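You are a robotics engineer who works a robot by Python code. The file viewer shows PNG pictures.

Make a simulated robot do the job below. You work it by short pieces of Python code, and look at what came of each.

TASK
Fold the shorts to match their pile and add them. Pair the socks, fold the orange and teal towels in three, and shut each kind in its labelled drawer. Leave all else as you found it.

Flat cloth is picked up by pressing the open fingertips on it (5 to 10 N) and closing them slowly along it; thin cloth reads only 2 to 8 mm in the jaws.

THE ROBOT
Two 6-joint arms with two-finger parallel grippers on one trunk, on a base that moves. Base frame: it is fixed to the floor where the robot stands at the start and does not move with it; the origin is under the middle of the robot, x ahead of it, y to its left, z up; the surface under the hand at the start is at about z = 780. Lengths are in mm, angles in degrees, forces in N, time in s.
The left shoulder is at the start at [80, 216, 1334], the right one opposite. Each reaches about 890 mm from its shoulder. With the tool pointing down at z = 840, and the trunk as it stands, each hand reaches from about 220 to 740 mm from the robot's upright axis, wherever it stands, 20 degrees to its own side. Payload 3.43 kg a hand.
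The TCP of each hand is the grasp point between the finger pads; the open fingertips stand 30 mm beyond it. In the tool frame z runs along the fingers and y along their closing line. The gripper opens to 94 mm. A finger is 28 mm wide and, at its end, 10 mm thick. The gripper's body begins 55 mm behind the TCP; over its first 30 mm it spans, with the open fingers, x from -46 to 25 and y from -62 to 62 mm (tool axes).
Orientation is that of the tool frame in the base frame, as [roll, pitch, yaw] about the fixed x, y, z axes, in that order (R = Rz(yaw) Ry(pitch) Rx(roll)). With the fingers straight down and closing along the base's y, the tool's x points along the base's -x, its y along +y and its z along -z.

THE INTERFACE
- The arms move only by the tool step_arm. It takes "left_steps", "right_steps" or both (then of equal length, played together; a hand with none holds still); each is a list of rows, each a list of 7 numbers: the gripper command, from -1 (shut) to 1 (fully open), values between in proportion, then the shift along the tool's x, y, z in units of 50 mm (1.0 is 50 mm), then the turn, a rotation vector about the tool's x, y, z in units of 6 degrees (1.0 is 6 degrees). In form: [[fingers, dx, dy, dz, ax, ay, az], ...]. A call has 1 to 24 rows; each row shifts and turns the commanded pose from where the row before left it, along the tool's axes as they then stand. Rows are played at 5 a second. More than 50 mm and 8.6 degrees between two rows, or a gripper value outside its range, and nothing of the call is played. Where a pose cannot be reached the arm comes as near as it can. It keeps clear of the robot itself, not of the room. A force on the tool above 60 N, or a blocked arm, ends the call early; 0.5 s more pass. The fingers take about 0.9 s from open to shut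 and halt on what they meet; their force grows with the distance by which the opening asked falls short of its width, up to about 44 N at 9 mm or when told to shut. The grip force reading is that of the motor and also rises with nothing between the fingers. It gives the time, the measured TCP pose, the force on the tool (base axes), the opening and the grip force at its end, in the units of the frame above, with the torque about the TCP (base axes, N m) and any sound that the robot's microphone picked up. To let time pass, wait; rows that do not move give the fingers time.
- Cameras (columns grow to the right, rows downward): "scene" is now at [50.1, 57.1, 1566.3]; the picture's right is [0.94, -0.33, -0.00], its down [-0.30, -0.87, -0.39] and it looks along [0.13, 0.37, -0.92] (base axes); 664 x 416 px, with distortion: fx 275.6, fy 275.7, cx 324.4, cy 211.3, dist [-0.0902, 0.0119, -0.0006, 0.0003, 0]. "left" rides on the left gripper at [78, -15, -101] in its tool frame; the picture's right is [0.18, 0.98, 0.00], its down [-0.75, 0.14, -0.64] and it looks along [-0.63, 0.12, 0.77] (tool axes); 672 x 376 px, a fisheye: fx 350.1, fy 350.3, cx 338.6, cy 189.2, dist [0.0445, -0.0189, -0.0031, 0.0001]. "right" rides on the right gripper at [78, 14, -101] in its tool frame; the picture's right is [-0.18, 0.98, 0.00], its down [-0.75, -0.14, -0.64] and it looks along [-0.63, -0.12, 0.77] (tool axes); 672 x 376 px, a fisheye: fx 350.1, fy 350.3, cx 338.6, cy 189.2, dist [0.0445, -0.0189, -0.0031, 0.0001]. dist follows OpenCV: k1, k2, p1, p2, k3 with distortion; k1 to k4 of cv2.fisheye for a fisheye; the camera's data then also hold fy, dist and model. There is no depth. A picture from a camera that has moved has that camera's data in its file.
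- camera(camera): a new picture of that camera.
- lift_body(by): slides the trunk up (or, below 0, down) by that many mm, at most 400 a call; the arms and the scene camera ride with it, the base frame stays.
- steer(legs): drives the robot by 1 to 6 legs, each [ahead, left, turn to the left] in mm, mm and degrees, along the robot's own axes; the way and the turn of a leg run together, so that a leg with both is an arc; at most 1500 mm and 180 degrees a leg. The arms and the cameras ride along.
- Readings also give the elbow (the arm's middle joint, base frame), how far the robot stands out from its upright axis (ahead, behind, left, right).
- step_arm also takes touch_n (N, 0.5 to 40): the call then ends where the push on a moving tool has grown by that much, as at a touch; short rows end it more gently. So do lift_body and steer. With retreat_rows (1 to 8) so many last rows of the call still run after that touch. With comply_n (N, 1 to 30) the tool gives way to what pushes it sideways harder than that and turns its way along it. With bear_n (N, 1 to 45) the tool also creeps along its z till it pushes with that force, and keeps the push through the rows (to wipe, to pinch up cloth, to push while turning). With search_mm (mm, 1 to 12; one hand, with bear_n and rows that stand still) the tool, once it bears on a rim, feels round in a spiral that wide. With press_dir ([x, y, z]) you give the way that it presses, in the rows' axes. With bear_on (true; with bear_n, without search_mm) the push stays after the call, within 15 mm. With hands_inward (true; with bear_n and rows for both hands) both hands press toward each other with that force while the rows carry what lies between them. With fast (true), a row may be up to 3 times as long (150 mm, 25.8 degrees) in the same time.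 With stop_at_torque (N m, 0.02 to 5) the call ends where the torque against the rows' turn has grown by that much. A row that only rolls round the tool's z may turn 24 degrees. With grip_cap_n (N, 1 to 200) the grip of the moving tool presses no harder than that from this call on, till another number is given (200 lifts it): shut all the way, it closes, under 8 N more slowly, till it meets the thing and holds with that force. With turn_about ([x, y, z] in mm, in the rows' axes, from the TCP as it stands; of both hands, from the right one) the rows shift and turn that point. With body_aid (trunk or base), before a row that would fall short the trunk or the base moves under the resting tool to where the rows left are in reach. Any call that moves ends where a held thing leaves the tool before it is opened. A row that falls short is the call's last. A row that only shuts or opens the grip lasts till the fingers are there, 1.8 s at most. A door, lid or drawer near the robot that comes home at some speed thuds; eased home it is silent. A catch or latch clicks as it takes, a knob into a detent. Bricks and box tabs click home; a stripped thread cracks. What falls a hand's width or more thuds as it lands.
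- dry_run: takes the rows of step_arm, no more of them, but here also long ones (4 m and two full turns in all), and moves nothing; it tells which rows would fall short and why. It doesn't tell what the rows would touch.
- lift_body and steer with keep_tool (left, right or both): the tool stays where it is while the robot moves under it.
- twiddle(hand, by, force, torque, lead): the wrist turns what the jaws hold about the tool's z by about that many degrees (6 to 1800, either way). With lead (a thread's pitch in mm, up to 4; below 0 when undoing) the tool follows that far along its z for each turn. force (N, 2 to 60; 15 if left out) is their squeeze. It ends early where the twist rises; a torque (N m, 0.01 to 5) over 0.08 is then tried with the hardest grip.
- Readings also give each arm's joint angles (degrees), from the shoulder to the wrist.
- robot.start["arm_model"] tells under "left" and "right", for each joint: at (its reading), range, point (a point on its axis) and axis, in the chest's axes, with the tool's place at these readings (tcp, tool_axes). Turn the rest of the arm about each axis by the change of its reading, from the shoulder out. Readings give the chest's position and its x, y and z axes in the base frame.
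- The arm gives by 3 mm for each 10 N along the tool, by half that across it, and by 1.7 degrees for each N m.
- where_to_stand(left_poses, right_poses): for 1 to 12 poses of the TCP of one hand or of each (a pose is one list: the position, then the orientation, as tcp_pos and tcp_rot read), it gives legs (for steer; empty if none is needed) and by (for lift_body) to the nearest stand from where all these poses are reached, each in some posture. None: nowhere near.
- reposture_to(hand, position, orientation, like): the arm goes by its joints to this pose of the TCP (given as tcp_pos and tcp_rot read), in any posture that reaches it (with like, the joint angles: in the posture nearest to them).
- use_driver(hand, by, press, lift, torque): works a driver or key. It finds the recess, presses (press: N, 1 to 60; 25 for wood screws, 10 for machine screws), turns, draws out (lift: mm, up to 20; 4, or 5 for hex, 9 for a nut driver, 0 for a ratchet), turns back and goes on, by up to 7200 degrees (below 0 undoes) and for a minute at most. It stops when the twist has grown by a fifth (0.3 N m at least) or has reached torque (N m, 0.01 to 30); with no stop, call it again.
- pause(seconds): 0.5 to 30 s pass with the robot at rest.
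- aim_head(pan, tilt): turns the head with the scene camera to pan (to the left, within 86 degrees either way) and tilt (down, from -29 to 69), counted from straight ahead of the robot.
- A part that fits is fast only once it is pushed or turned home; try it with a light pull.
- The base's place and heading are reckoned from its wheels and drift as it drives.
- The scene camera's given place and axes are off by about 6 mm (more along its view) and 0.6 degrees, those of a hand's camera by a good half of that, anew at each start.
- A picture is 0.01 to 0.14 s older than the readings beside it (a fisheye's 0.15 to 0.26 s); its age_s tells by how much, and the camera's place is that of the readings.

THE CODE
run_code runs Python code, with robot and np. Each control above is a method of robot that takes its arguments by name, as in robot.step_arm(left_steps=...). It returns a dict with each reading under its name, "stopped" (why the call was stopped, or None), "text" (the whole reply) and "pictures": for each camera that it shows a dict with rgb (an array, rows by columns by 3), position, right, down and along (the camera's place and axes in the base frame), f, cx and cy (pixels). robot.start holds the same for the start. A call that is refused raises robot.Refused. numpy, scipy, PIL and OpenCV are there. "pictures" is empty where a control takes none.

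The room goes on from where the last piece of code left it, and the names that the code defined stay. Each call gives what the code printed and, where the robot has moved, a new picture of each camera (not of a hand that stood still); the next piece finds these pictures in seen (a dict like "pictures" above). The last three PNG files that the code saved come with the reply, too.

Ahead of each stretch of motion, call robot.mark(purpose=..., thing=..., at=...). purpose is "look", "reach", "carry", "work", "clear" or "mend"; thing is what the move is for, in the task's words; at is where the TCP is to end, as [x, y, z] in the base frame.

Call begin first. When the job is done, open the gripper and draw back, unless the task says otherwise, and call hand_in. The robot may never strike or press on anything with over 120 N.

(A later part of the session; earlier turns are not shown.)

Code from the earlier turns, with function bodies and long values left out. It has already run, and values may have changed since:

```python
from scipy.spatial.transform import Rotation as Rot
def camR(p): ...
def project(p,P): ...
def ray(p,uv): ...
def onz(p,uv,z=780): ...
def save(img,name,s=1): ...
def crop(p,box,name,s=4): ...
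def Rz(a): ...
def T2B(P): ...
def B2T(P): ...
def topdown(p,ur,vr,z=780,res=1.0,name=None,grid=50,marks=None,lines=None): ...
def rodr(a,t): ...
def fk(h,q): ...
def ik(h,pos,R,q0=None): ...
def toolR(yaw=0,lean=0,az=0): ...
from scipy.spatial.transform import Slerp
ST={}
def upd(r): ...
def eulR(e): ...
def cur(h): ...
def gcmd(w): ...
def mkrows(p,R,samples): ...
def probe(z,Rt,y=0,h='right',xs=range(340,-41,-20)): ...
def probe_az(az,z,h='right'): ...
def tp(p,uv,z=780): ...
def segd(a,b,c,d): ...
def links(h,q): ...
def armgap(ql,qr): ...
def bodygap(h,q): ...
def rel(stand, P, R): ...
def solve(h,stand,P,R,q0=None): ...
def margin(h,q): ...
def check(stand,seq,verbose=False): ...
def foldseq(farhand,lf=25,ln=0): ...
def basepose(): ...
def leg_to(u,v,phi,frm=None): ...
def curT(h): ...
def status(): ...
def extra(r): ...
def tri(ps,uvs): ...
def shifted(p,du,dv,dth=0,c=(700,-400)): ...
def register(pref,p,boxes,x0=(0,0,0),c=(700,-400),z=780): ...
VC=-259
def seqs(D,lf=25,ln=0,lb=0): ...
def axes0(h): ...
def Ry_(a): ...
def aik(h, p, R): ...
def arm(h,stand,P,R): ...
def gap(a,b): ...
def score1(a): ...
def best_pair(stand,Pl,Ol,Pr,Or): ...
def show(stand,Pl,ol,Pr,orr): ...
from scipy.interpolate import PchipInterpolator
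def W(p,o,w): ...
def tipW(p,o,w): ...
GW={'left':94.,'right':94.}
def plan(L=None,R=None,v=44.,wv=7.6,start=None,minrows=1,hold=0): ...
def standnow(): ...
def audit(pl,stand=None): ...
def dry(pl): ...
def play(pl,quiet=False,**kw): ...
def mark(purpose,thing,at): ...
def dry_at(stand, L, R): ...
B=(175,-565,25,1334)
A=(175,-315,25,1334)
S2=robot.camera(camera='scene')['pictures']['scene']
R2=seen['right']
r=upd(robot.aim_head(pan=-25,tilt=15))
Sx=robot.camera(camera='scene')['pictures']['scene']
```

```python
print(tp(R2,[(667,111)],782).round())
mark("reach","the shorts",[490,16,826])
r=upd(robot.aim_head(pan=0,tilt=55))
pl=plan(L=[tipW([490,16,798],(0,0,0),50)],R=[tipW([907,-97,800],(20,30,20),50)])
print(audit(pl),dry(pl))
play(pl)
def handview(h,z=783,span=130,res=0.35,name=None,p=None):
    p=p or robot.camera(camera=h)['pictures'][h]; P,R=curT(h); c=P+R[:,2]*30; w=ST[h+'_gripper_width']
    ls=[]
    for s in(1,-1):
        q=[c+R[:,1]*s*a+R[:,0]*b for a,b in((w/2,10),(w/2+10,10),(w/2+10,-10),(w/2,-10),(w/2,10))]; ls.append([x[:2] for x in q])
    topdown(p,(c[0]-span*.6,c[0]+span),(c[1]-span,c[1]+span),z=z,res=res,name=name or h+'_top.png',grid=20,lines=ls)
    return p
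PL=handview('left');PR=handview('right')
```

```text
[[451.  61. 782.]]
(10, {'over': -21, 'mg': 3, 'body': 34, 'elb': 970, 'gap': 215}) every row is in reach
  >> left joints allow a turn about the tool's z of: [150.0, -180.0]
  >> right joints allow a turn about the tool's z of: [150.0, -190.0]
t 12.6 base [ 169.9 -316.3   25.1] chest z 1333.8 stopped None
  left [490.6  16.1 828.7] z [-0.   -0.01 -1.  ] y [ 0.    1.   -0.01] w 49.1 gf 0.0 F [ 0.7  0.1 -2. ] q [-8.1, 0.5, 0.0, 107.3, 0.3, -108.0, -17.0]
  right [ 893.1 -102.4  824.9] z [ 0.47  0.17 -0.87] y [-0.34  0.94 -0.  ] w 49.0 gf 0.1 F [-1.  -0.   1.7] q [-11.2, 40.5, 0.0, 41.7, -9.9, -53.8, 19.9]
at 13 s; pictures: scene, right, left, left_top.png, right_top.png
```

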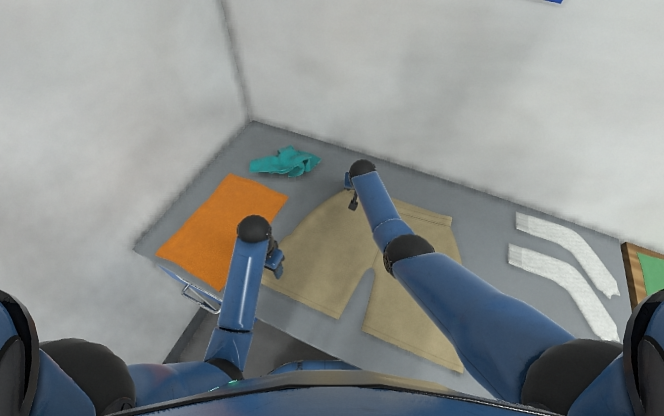

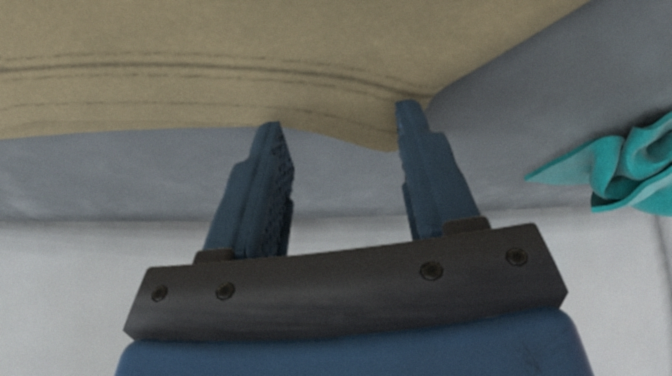

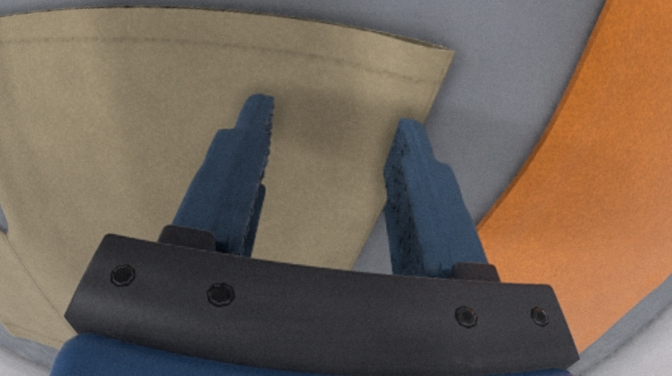

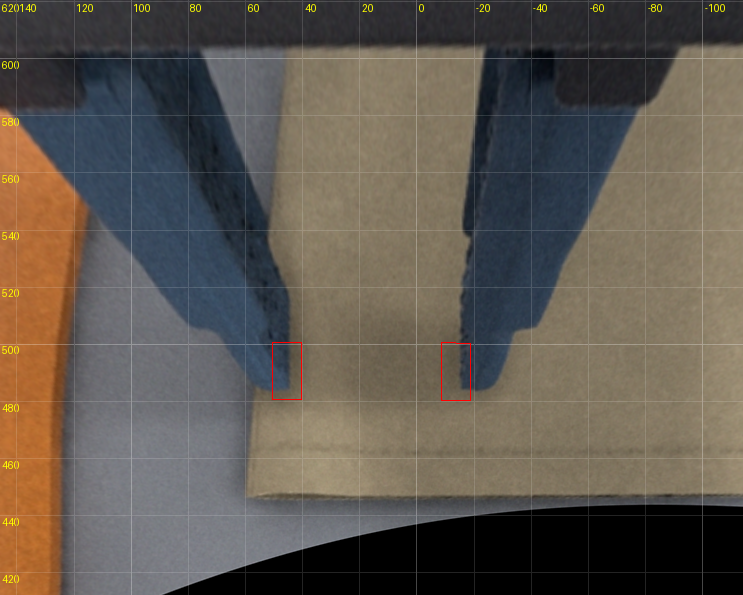

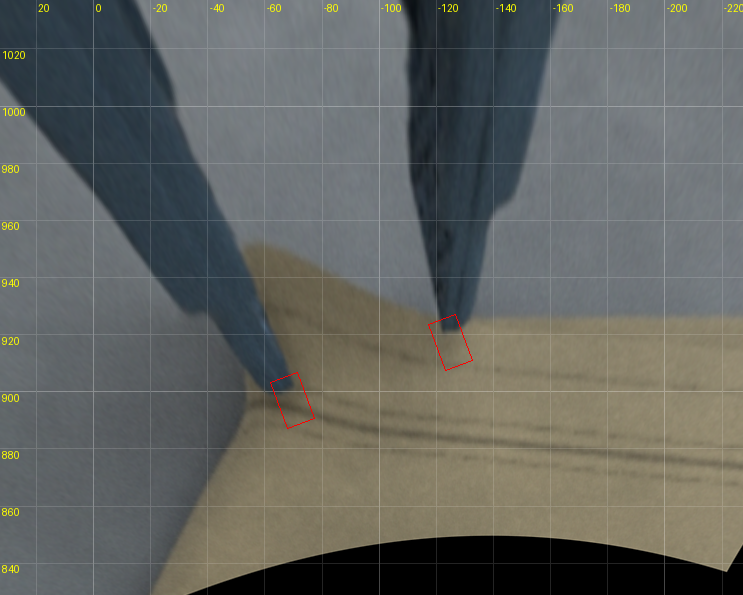

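```python
def still(w,n): return [[gcmd(w),0,0,0,0,0,0] for _ in range(n)]
def closing(w,step=7):
    ws=list(np.arange(w-step,8,-step))+[0,0,0]
    return [[gcmd(x),0,0,0,0,0,0] for x in ws]
def tipz(h): P,R=curT(h); return (P+R[:,2]*30).round(1)
mark("reach","the shorts",[490,17,812])
pl=plan(L=[tipW([490,17,790],(0,0,0),50)],R=[tipW([890,-94,793],(20,30,20),50)])
r=upd(robot.step_arm(left_steps=pl['left'][0]+still(50,5),right_steps=pl['right'][0]+still(50,5),bear_n=8)); extra(r); status(); print(tipz('left'),tipz('right'))
```

```text
>> left joints allow a turn about the tool's z of: [150.0, -180.0]
  >> right joints allow a turn about the tool's z of: [150.0, -190.0]
t 14.1 base [ 169.9 -316.3   25.1] chest z 1333.9 stopped None
  left [489.4  16.9 812.3] z [ 0.01  0.01 -1.  ] y [0.   1.   0.01] w 49.1 gf 0.1 F [1.2 0.  7.2] q [-8.1, -0.1, 0.0, 104.8, -0.1, -104.5, -17.1]
  right [879.  -97.1 815.2] z [ 0.48  0.17 -0.86] y [-0.34  0.94 -0.  ] w 49.1 gf 0.5 F [-2.  -2.2  7.4] q [-12.6, 39.2, 0.0, 41.9, -11.5, -52.7, 22.5]
[489.6  17.  782.3] [893.3 -92.  789.3]
at 14 s; pictures: scene, right, left
```

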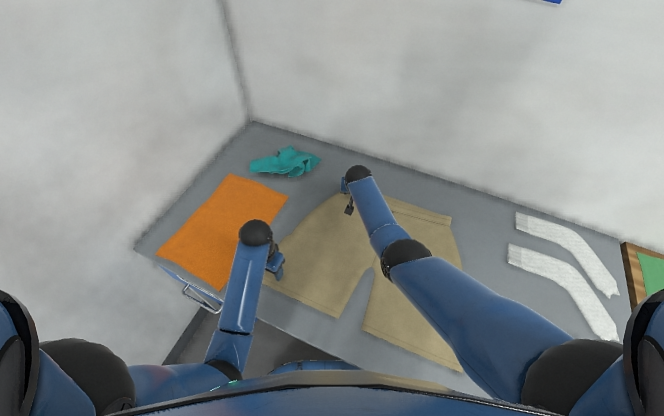

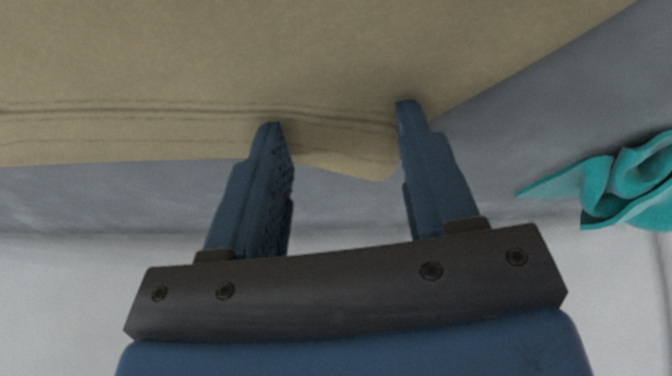

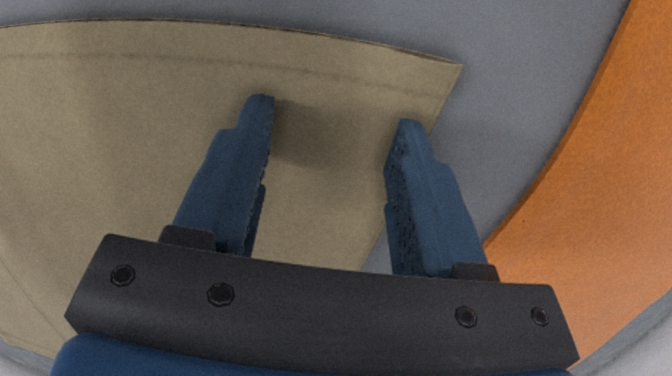

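```python
mark("work","the shorts",[490,17,812])
r=upd(robot.step_arm(left_steps=closing(50),right_steps=closing(50),bear_n=8)); extra(r); GW.update(left=0,right=0); status(); print(tipz('left'),tipz('right'))
```

```text
>> left joints allow a turn about the tool's z of: [150.0, -180.0]
  >> right joints allow a turn about the tool's z of: [150.0, -190.0]
t 22.5 base [ 170.  -316.3   25.1] chest z 1333.9 stopped None
  left [490.4  16.3 812.3] z [ 0.01  0.   -1.  ] y [-0.  1.  0.] w 6.1 gf 9.0 F [ 0.9 -2.4  8.2] q [-8.0, 0.0, 0.0, 104.8, 0.2, -104.5, -17.1]
  right [879.9 -96.5 815.5] z [ 0.48  0.17 -0.86] y [-0.34  0.94 -0.  ] w 7.4 gf 8.8 F [-1.8 -0.6  8.1] q [-12.6, 39.5, 0.0, 41.4, -11.3, -52.6, 22.3]
[490.6  16.3 782.3] [894.1 -91.4 789.6]
at 23 s; pictures: scene, right, left
```

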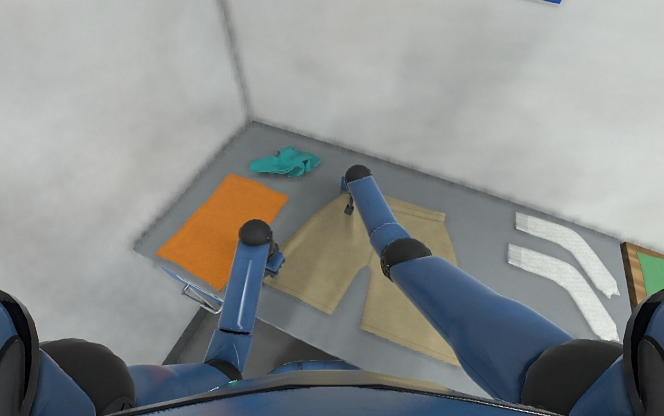

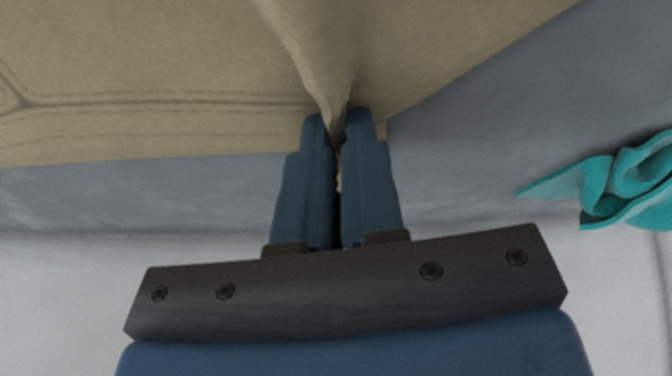

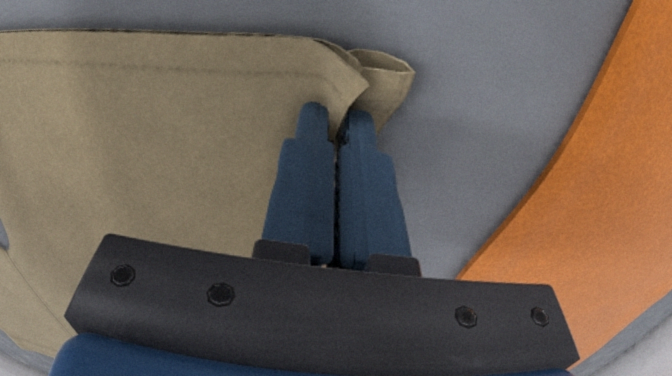

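```python
S3=seen['scene']
topdown(S3,(400,1020),(-700,150),res=0.7,z=782,name='top.png')
```

```text
at 23 s; pictures: top.png
```

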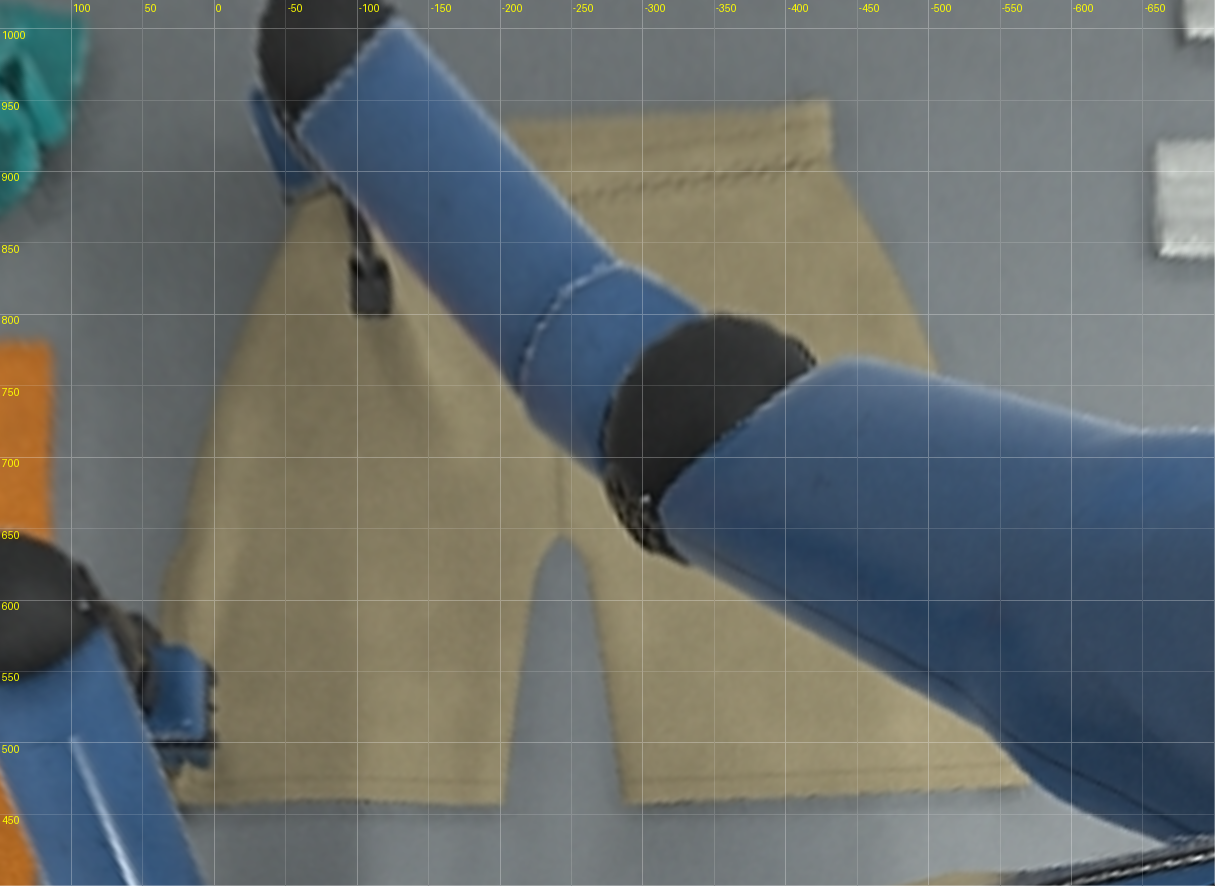

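```python
mark("work","the shorts",[485,-125,976])
pl=plan(L=[tipW([491,-25,850],(0,10,0),0),tipW([494,-125,950],(0,28,0),0)],R=[tipW([895,-102,815],(20,30,20),0),tipW([897,-125,855],(12,30,12),0)],v=35)
print(audit(pl),dry(pl))
r=play(pl)
```

```text
(8, {'over': -26, 'mg': 5, 'body': 39, 'elb': 969, 'gap': 116}) every row is in reach
  >> left joints allow a turn about the tool's z of: [180.0, -160.0]
  >> right joints allow a turn about the tool's z of: [140.0, -190.0]
t 24.6 base [ 170.  -316.3   25.1] chest z 1333.8 stopped None
  left [ 480.5 -124.9  972.7] z [ 0.46  0.   -0.89] y [-0.  1.  0.] w 5.7 gf 7.2 F [ 2.1 -1.4 -3.6] q [-34.6, -9.8, 0.0, 141.6, -4.7, -104.4, 7.3]
  right [ 882.6 -128.8  876.5] z [ 0.48  0.11 -0.87] y [-0.21  0.98  0.01] w 6.8 gf 5.8 F [-2.9 -0.3  0.5] q [-10.9, 34.3, 0.0, 62.2, -12.0, -69.5, 25.5]
at 25 s; pictures: scene, right, left
```

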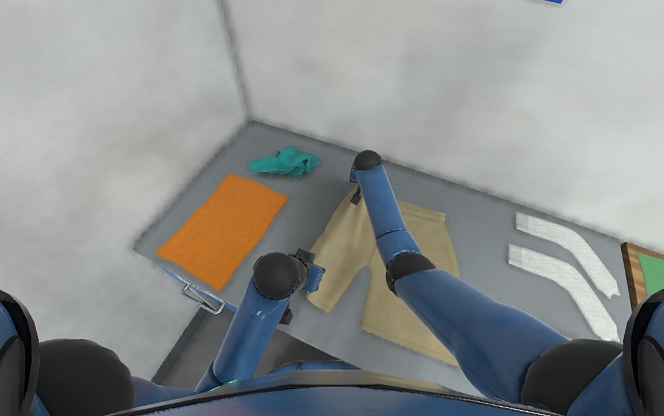

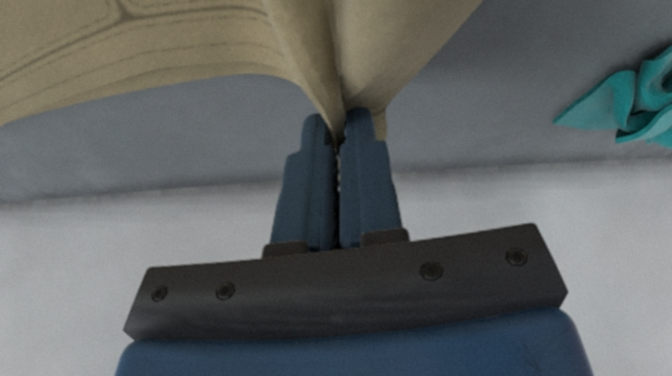

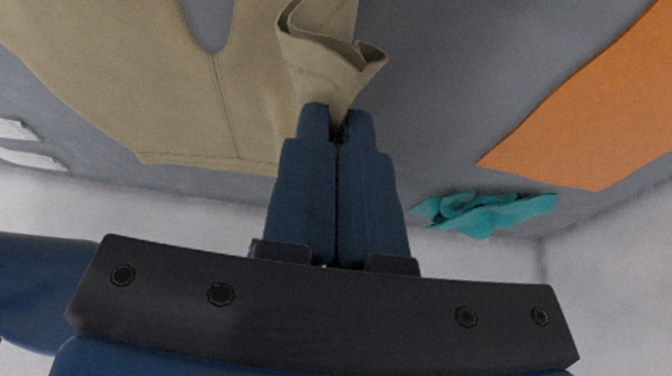

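```python
mark("work","the shorts",[482,-345,973])
b=basepose()
r=upd(robot.steer(legs=[leg_to(b[0]+1,b[1]-220,b[2])])); extra(r); status()
S4=robot.camera(camera='scene')['pictures']['scene']
topdown(S4,(400,1020),(-700,150),res=0.7,z=782,name='top.png')
```

```text
t 27.3 base [ 168.1 -536.1   24.9] chest z 1333.9 stopped None
  left [ 479.5 -344.1  972.2] z [ 0.46  0.   -0.89] y [0. 1. 0.] w 5.7 gf 7.6 F [ 1.6  0.5 -2.6] q [-34.5, -9.8, 0.0, 141.4, -4.6, -104.3, 7.3]
  right [ 881.3 -348.5  876.3] z [ 0.48  0.11 -0.87] y [-0.21  0.98  0.01] w 6.8 gf 5.9 F [-2.2 -1.1  0.5] q [-10.9, 34.4, 0.0, 62.1, -12.1, -69.4, 25.5]
at 28 s; pictures: scene, right, left, top.png
```

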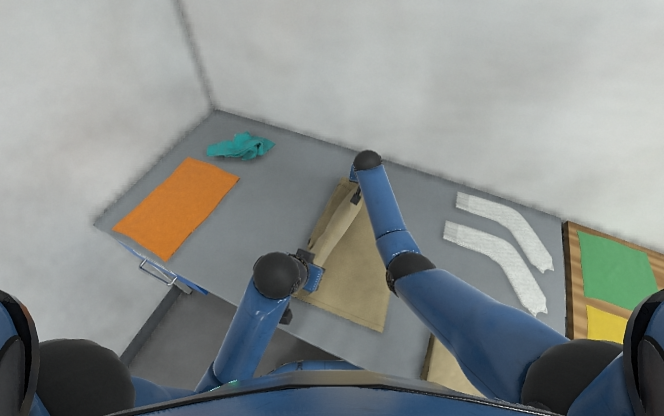

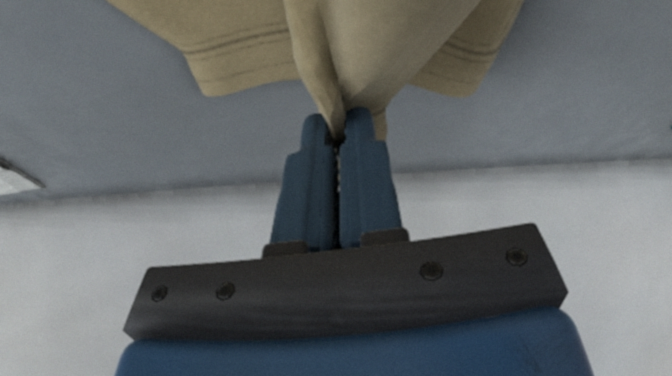

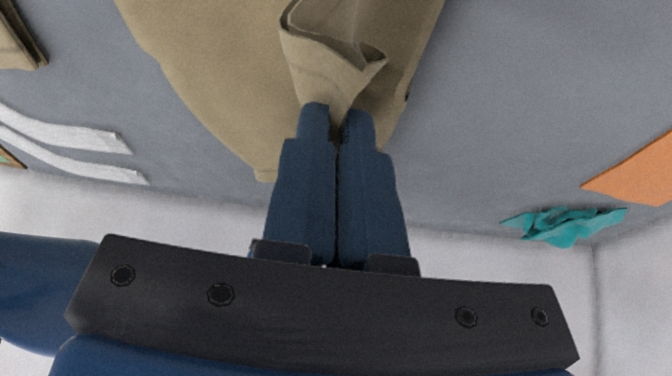

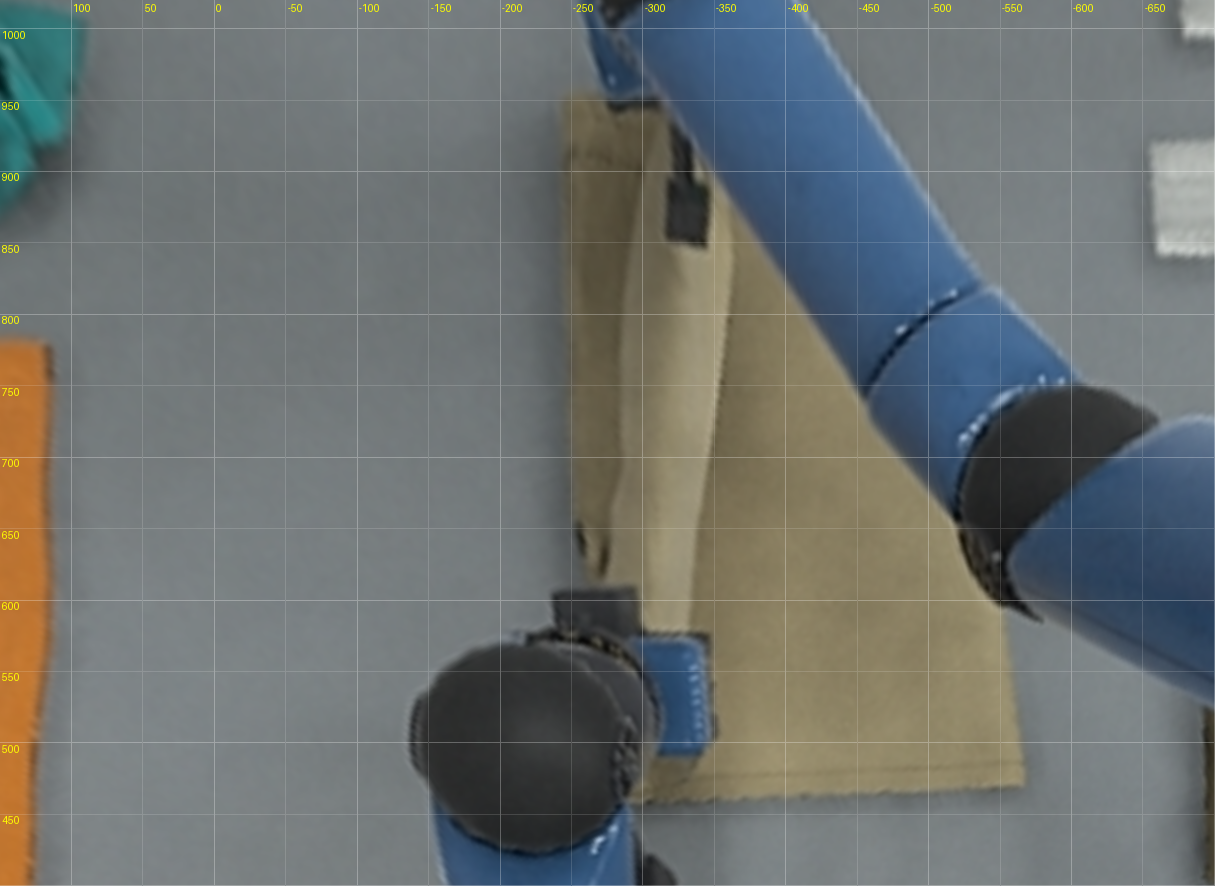

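```python
R4=seen['right'];L4=seen['left']
print('waist corner',tp(R4,[(205,95),(183,53)],785).round(),'crease end',tp(R4,[(473,95)],790).round(), 'via left',tp(L4,[(256,180)],785).round())
print('hem corner',tp(S4,[(383,331)],782).round())
for o in [(0,0,0),(0,10,-90),(0,12,-60)]:
    pl=plan(L=[tipW([500,-440,880],(0,18,-20),0),tipW([506,-505,800],o,0)],R=[tipW([902,-362,830],(8,28,8),0),tipW([908,-376,800],(0,25,0),0)],v=35)
    print(o,audit(pl),dry(pl))
```

```text
waist corner [[ 943. -422.  785.]
 [ 902. -424.  785.]] crease end [[ 950. -240.  790.]] via left [[ 944. -432.  785.]]
hem corner [[ 476. -569.  782.]]
(0, 0, 0) (8, {'over': -24, 'mg': 7, 'body': 4, 'elb': 969, 'gap': -20}) left hand would fall short: row 7, 8 (row 7: the arm would meet the other arm; short by 13.0 mm and 2.0 degrees; the last pose is in reach with the trunk moved by 100.0 mm; with body_aid the robot looks for a place from which the rows are in reach)
(0, 10, -90) (8, {'over': -24, 'mg': 7, 'body': 15, 'elb': 969, 'gap': 9}) every row is in reach
(0, 12, -60) (8, {'over': -24, 'mg': 7, 'body': 19, 'elb': 969, 'gap': 23}) every row is in reach
at 28 s; pictures: scene
```

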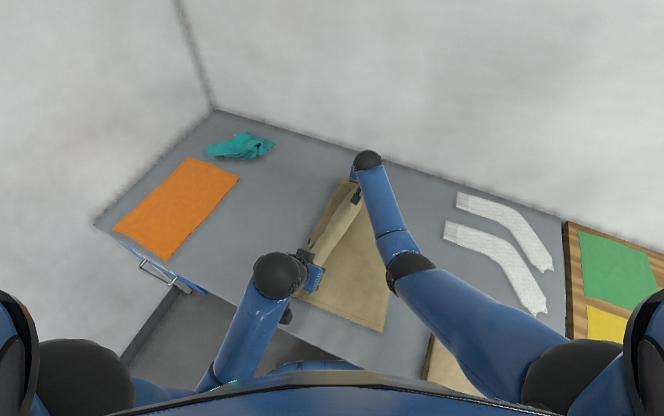

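```python
mark("work","the shorts",[512,-494,830])
pl=plan(L=[tipW([503,-435,880],(0,16,0),0),tipW([512,-495,803],(0,5,-60),0)],R=[tipW([900,-354,830],(8,30,25),0),tipW([903,-360,806],(0,35,50),0)],v=35)
print(audit(pl)); t=dry(pl); print(t)
if 'every row' in t:
    r=play(pl)
    S5=robot.camera(camera='scene')['pictures']['scene']
    topdown(S5,(400,1020),(-700,-100),res=0.7,z=785,name='top.png')
```

```text
(7, {'over': -49, 'mg': 8, 'body': 12, 'elb': 969, 'gap': 27})
every row is in reach
  >> left joints allow a turn about the tool's z of: [200.0, -140.0]
  >> right joints allow a turn about the tool's z of: [150.0, -190.0]
t 29.5 base [ 168.1 -536.1   24.9] chest z 1333.9 stopped None
  left [ 510.8 -492.2  833. ] z [ 0.05 -0.07 -1.  ] y [-0.    1.   -0.07] w 5.9 gf 8.5 F [ 1.5 -0.4 -0.7] q [-51.3, 6.4, 0.0, 101.0, 2.6, -103.2, 27.0]
  right [ 891.  -372.3  831. ] z [ 0.37  0.44 -0.82] y [-0.09  0.89  0.44] w 6.4 gf 5.1 F [-0.7 -1.   0.1] q [-0.7, 31.1, 0.0, 57.7, 16.2, -57.4, 20.8]
at 30 s; pictures: scene, right, left, top.png
```

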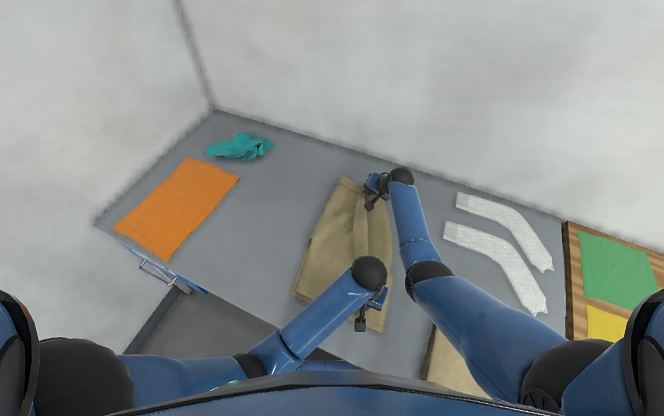

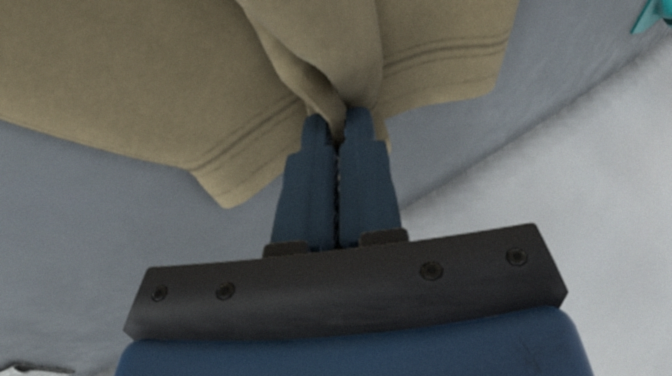

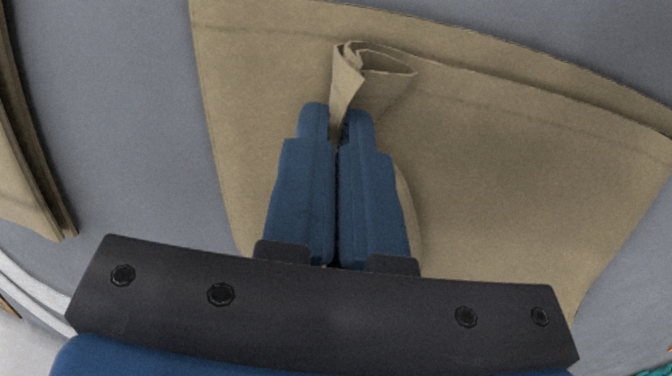

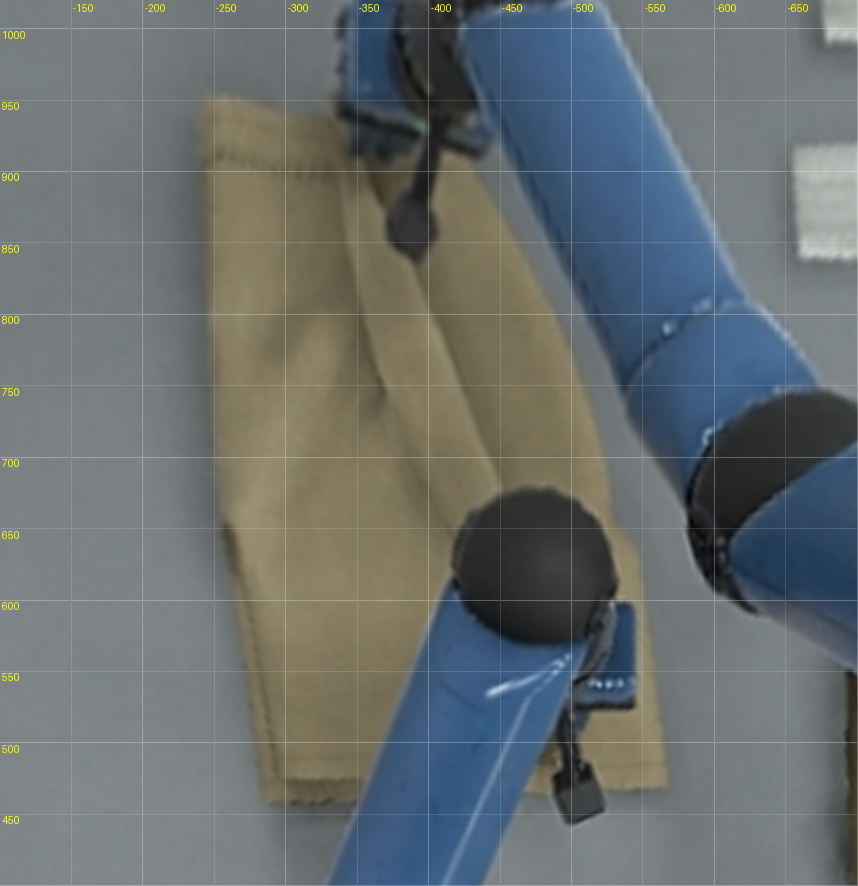

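```python
mark("clear","the shorts",[503,-520,835])
pl=plan(L=[tipW([503,-493,801],(0,5,-60),0)],R=[tipW([900,-360,805],(0,35,50),0)],v=20)
pl2=plan(L=[tipW([503,-515,803],(0,12,-80),55)],R=[tipW([900,-385,808],(0,35,50),55)],start={h:pl[h][1][-1] for h in pl},minrows=4,hold=2)
def cat(*ps): return {h:(sum([p[h][0] for p in ps],[]),sum([p[h][1] for p in ps],[])) for h in ps[0]}
def after(pl): return {h:pl[h][1][-1] for h in pl}
pl=cat(pl,pl2)
print(audit(pl)); t=dry(pl); print(t)
def look(ur,vr,z=785,res=0.7,name='top.png',**k):
    S=robot.camera(camera='scene')['pictures']['scene']; topdown(S,ur,vr,res=res,z=z,name=name,**k); return S
if 'every row' in t:
    r=play(pl); S6=look((400,1020),(-700,-100))
```

```text
(7, {'over': -51, 'mg': 11, 'body': 13, 'elb': 975, 'gap': 31})
every row is in reach
  >> left joints allow a turn about the tool's z of: [200.0, -140.0]
  >> right joints allow a turn about the tool's z of: [150.0, -190.0]
t 31.5 base [ 168.1 -536.1   24.9] chest z 1333.8 stopped None
  left [ 501.5 -509.   832.4] z [ 0.03 -0.21 -0.98] y [ 0.    0.98 -0.21] w 54.9 gf 0.1 F [-0.5 -0.4 -3.2] q [-50.3, 4.5, 0.0, 102.5, 10.1, -99.9, 27.8]
  right [ 889.5 -398.5  831.9] z [ 0.37  0.44 -0.82] y [-0.09  0.89  0.44] w 55.5 gf 0.0 F [-0.1  0.7 -0.4] q [1.8, 28.6, 0.0, 62.2, 17.4, -60.1, 18.6]
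at 32 s; pictures: scene, right, left, top.png
```

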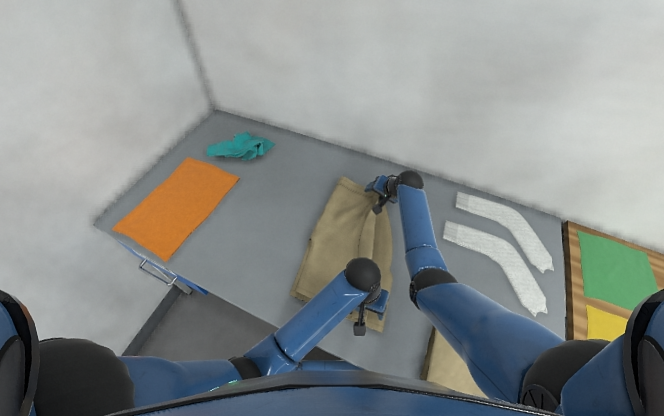

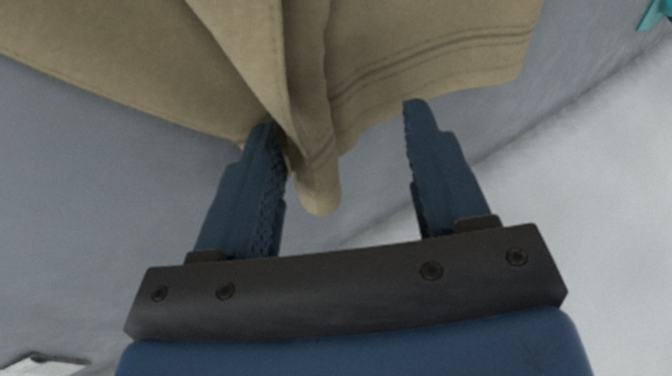

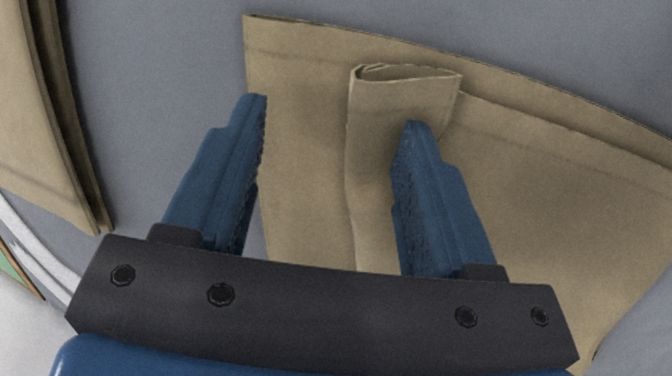

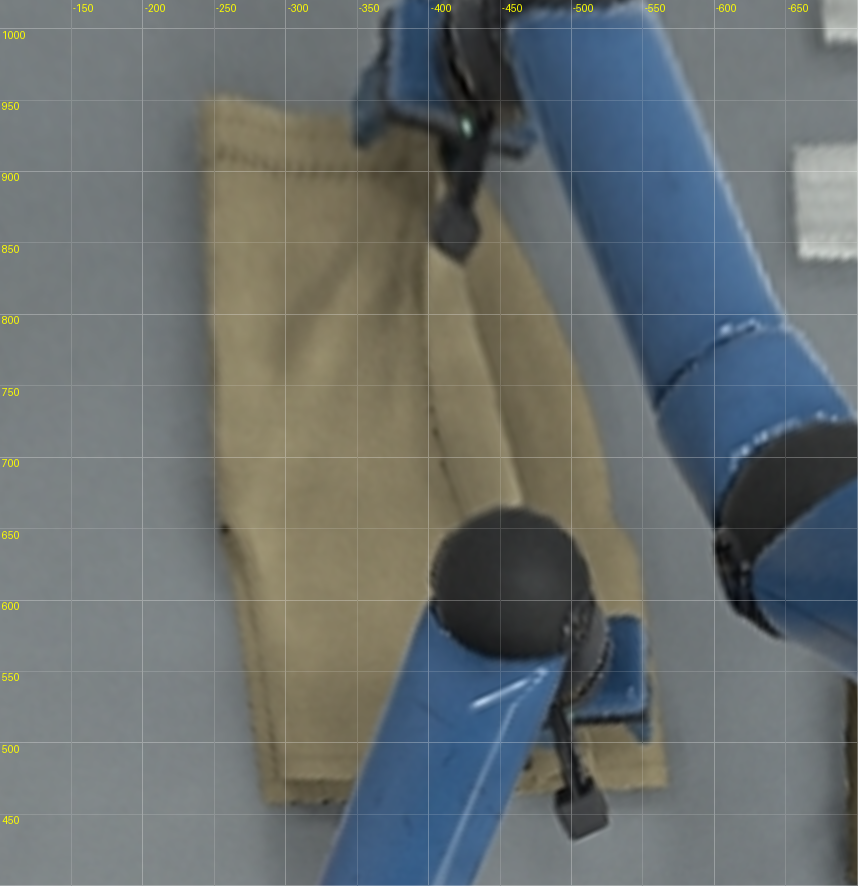

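```python
mark("work","the shorts",[503,-585,880])
pl=plan(L=[tipW([503,-585,810],(0,27,-85),55),tipW([505,-605,860],(0,30,-80),55)],R=[tipW([898,-455,812],(0,30,40),55),tipW([890,-500,865],(0,25,30),55)],v=28)
print(audit(pl)); t=dry(pl); print(t)
if 'every row' in t:
    r=play(pl); S6=look((400,1020),(-700,-100))
```

```text
(6, {'over': -66, 'mg': 17, 'body': 9, 'elb': 975, 'gap': 2})
left hand would fall short: row 5, 6 (row 5: the arm would meet the other arm; short by 5.0 mm and 0.0 degrees; the last pose is in reach with the trunk moved by 50.0 mm; with body_aid the robot looks for a place from which the rows are in reach)
at 32 s; pictures: scene
```

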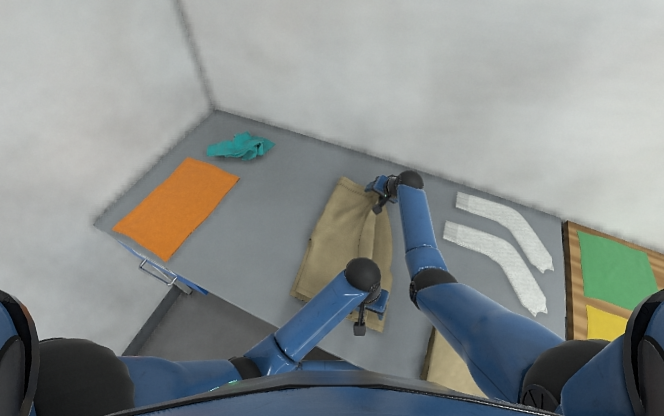

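```python
mark("work","the shorts",[500,-570,870])
pl=plan(L=[tipW([503,-578,810],(0,27,-85),55),tipW([503,-585,845],(0,30,-80),55)],R=[tipW([898,-470,812],(0,30,40),55),tipW([885,-560,865],(0,25,30),55)],v=30)
print(audit(pl)); t=dry(pl); print(t)
if 'every row' in t:
    r=play(pl); S6=look((400,1020),(-700,-100))
```

```text
(8, {'over': -65, 'mg': 16, 'body': 13, 'elb': 974, 'gap': 41})
every row is in reach
  >> left joints allow a turn about the tool's z of: [200.0, -140.0]
  >> right joints allow a turn about the tool's z of: [160.0, -180.0]
t 33.5 base [ 168.1 -536.1   24.9] chest z 1333.8 stopped None
  left [ 499.8 -570.   870.5] z [ 0.09 -0.49 -0.87] y [ 0.02  0.87 -0.49] w 54.9 gf 0.0 F [ 0.6  0.5 -0.5] q [-51.4, 3.5, 0.0, 106.5, 23.7, -91.1, 30.7]
  right [ 873.3 -567.1  891.7] z [ 0.37  0.22 -0.9 ] y [-0.04  0.98  0.22] w 55.5 gf 0.0 F [-0.6  0.   0.7] q [14.7, 20.1, 0.0, 89.3, 8.4, -85.3, 11.4]
at 34 s; pictures: scene, right, left, top.png
```

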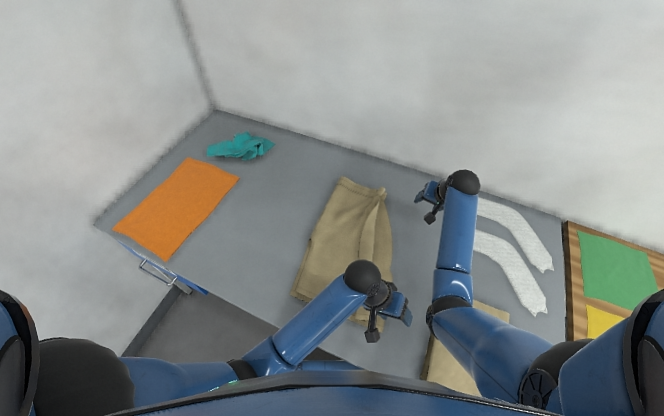

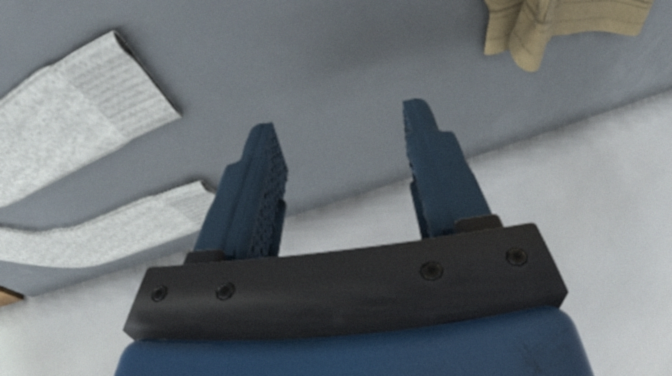

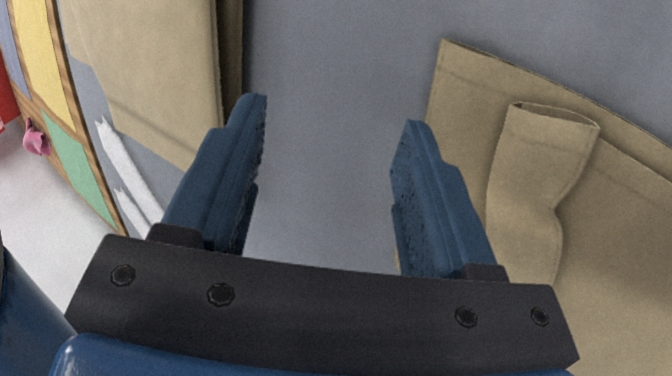

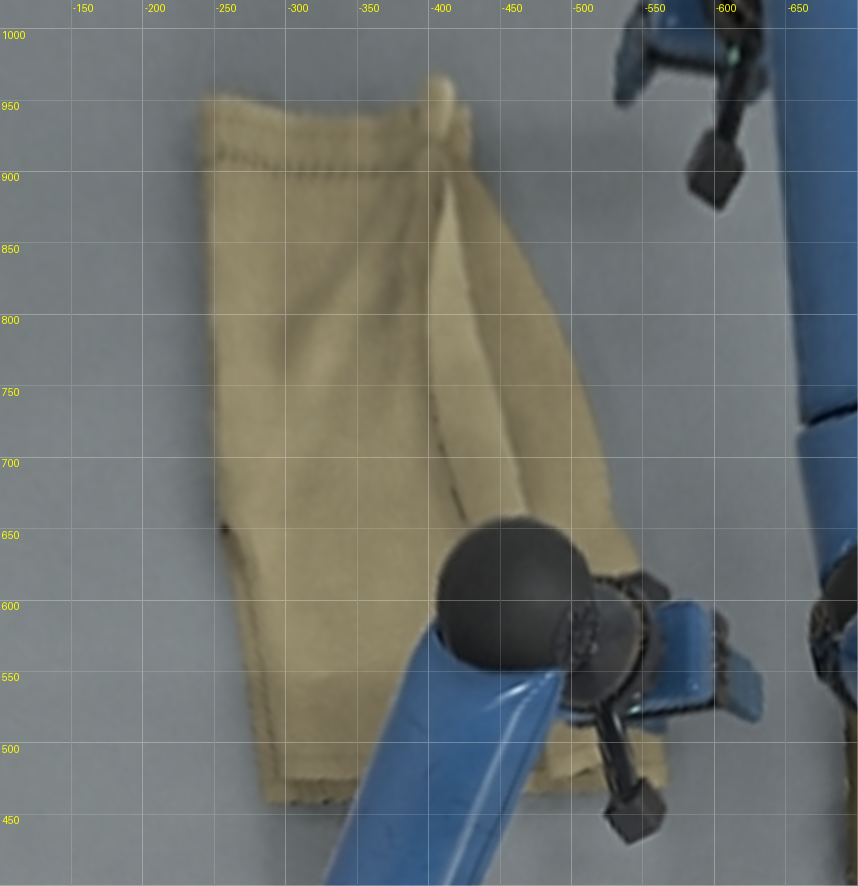

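```python
L6=seen['left'];R6=seen['right']
mark("reach","the shorts",[417,-620,870])
r=upd(robot.steer(legs=[leg_to(135,-460,0)])); extra(r); status()
S7=look((400,1020),(-1100,-150))
```

```text
t 35.4 base [ 135.9 -456.3    0. ] chest z 1333.8 stopped None
  left [ 421.2 -631.5  870.1] z [-0.13 -0.48 -0.87] y [ 0.39  0.78 -0.49] w 54.9 gf 0.1 F [-0.1 -1.3 -0.8] q [-51.4, 3.5, 0.0, 106.5, 23.7, -91.1, 30.7]
  right [ 761.2 -786.6  891.4] z [ 0.43  0.04 -0.9 ] y [0.37 0.9  0.22] w 55.5 gf 0.1 F [0.1 0.6 0.2] q [14.7, 20.2, 0.0, 89.2, 8.4, -85.4, 11.4]
at 35 s; pictures: scene, right, left, top.png
```

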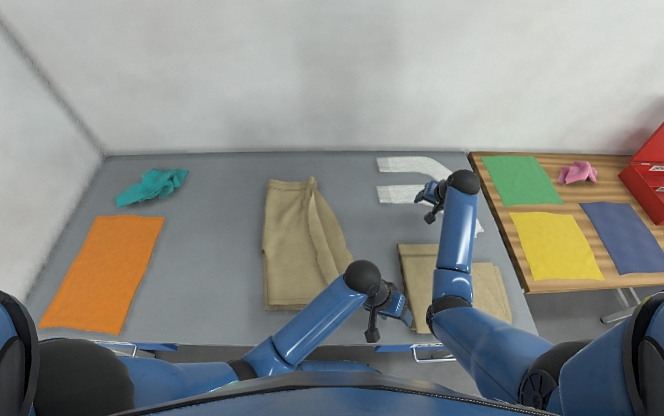

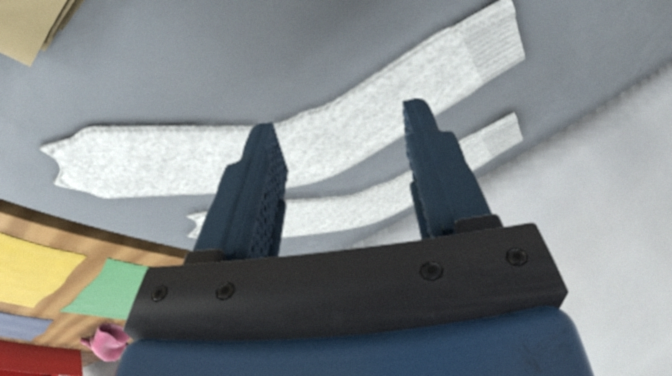

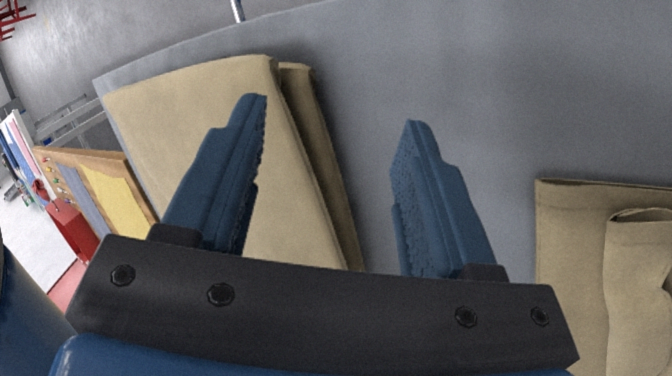

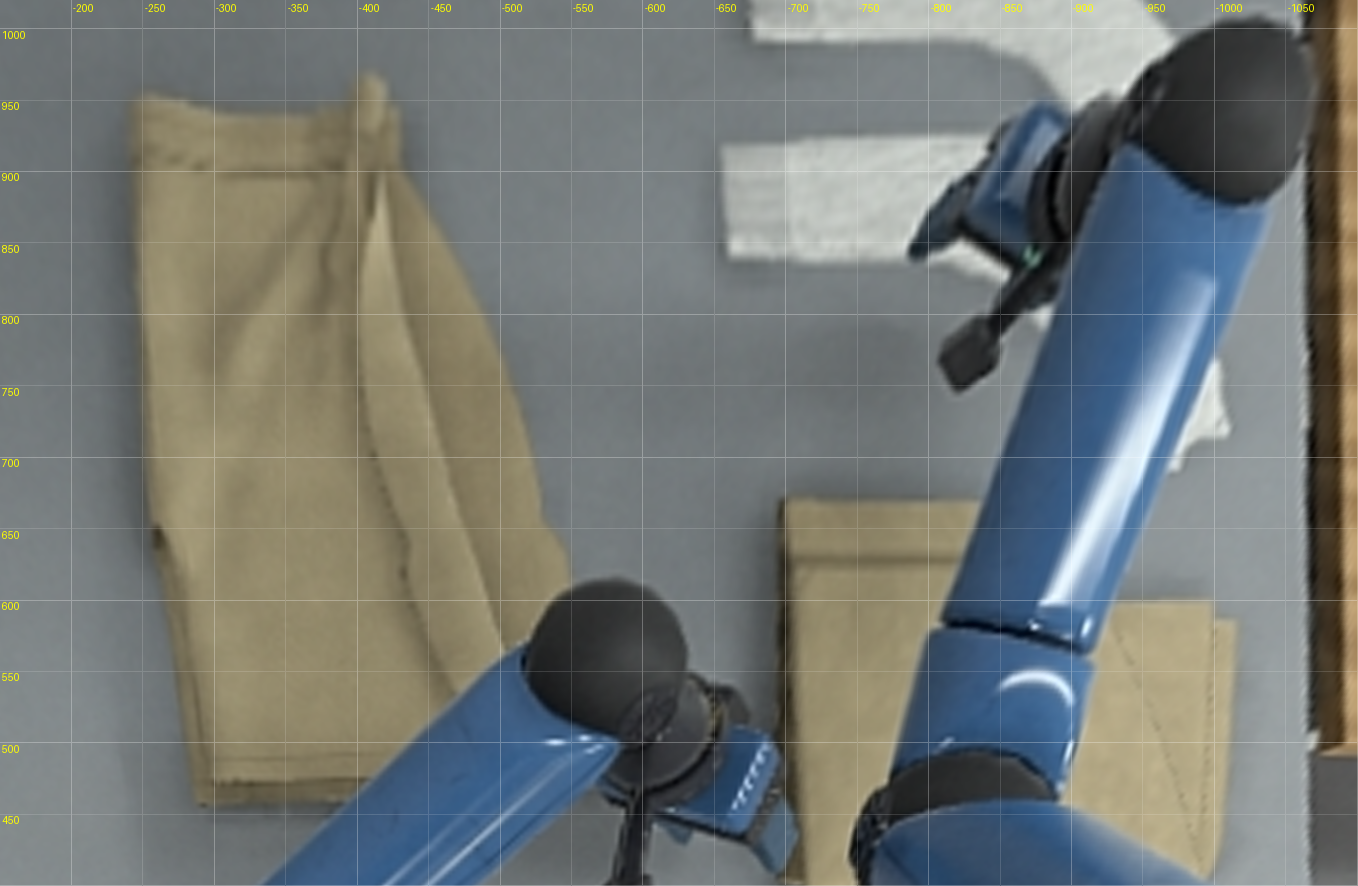

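```python
L7=seen['left'];R7=seen['right']
mark("reach","the shorts",[668,-275,825])
pl=plan(L=[tipW([640,-330,860],(-75,20,-90),50),tipW([668,-283,806],(-90,18,-90),50)],R=[tipW([680,-480,865],(75,15,90),94),tipW([658,-397,815],(105,15,105),94)])
print(audit(pl)); t=dry(pl); print(t)
if 'every row' in t:
    r=play(pl); PL=handview('left',788);PR=handview('right',790)
```

```text
(19, {'over': -99, 'mg': 3, 'body': 18, 'elb': 973, 'gap': 51})
every row is in reach
  >> left joints allow a turn about the tool's z of: [80.0, -260.0]
  >> right joints allow a turn about the tool's z of: [250.0, -90.0]
t 39.9 base [ 135.7 -456.     0. ] chest z 1333.8 stopped None
  left [ 667.2 -272.3  833.6] z [-0.   -0.31 -0.95] y [ 1. -0. -0.] w 49.8 gf 0.2 F [ 1.8 -1.   0.1] q [4.2, 15.8, 0.0, 86.8, 18.4, -103.6, -90.1]
  right [ 659.5 -402.9  844.6] z [-0.06  0.25 -0.97] y [-0.97 -0.26 -0.  ] w 93.5 gf 0.1 F [0.2 0.7 0.2] q [-25.8, 25.1, 0.0, 75.5, 14.6, -97.3, -76.9]
at 40 s; pictures: scene, right, left, left_top.png, right_top.png
```

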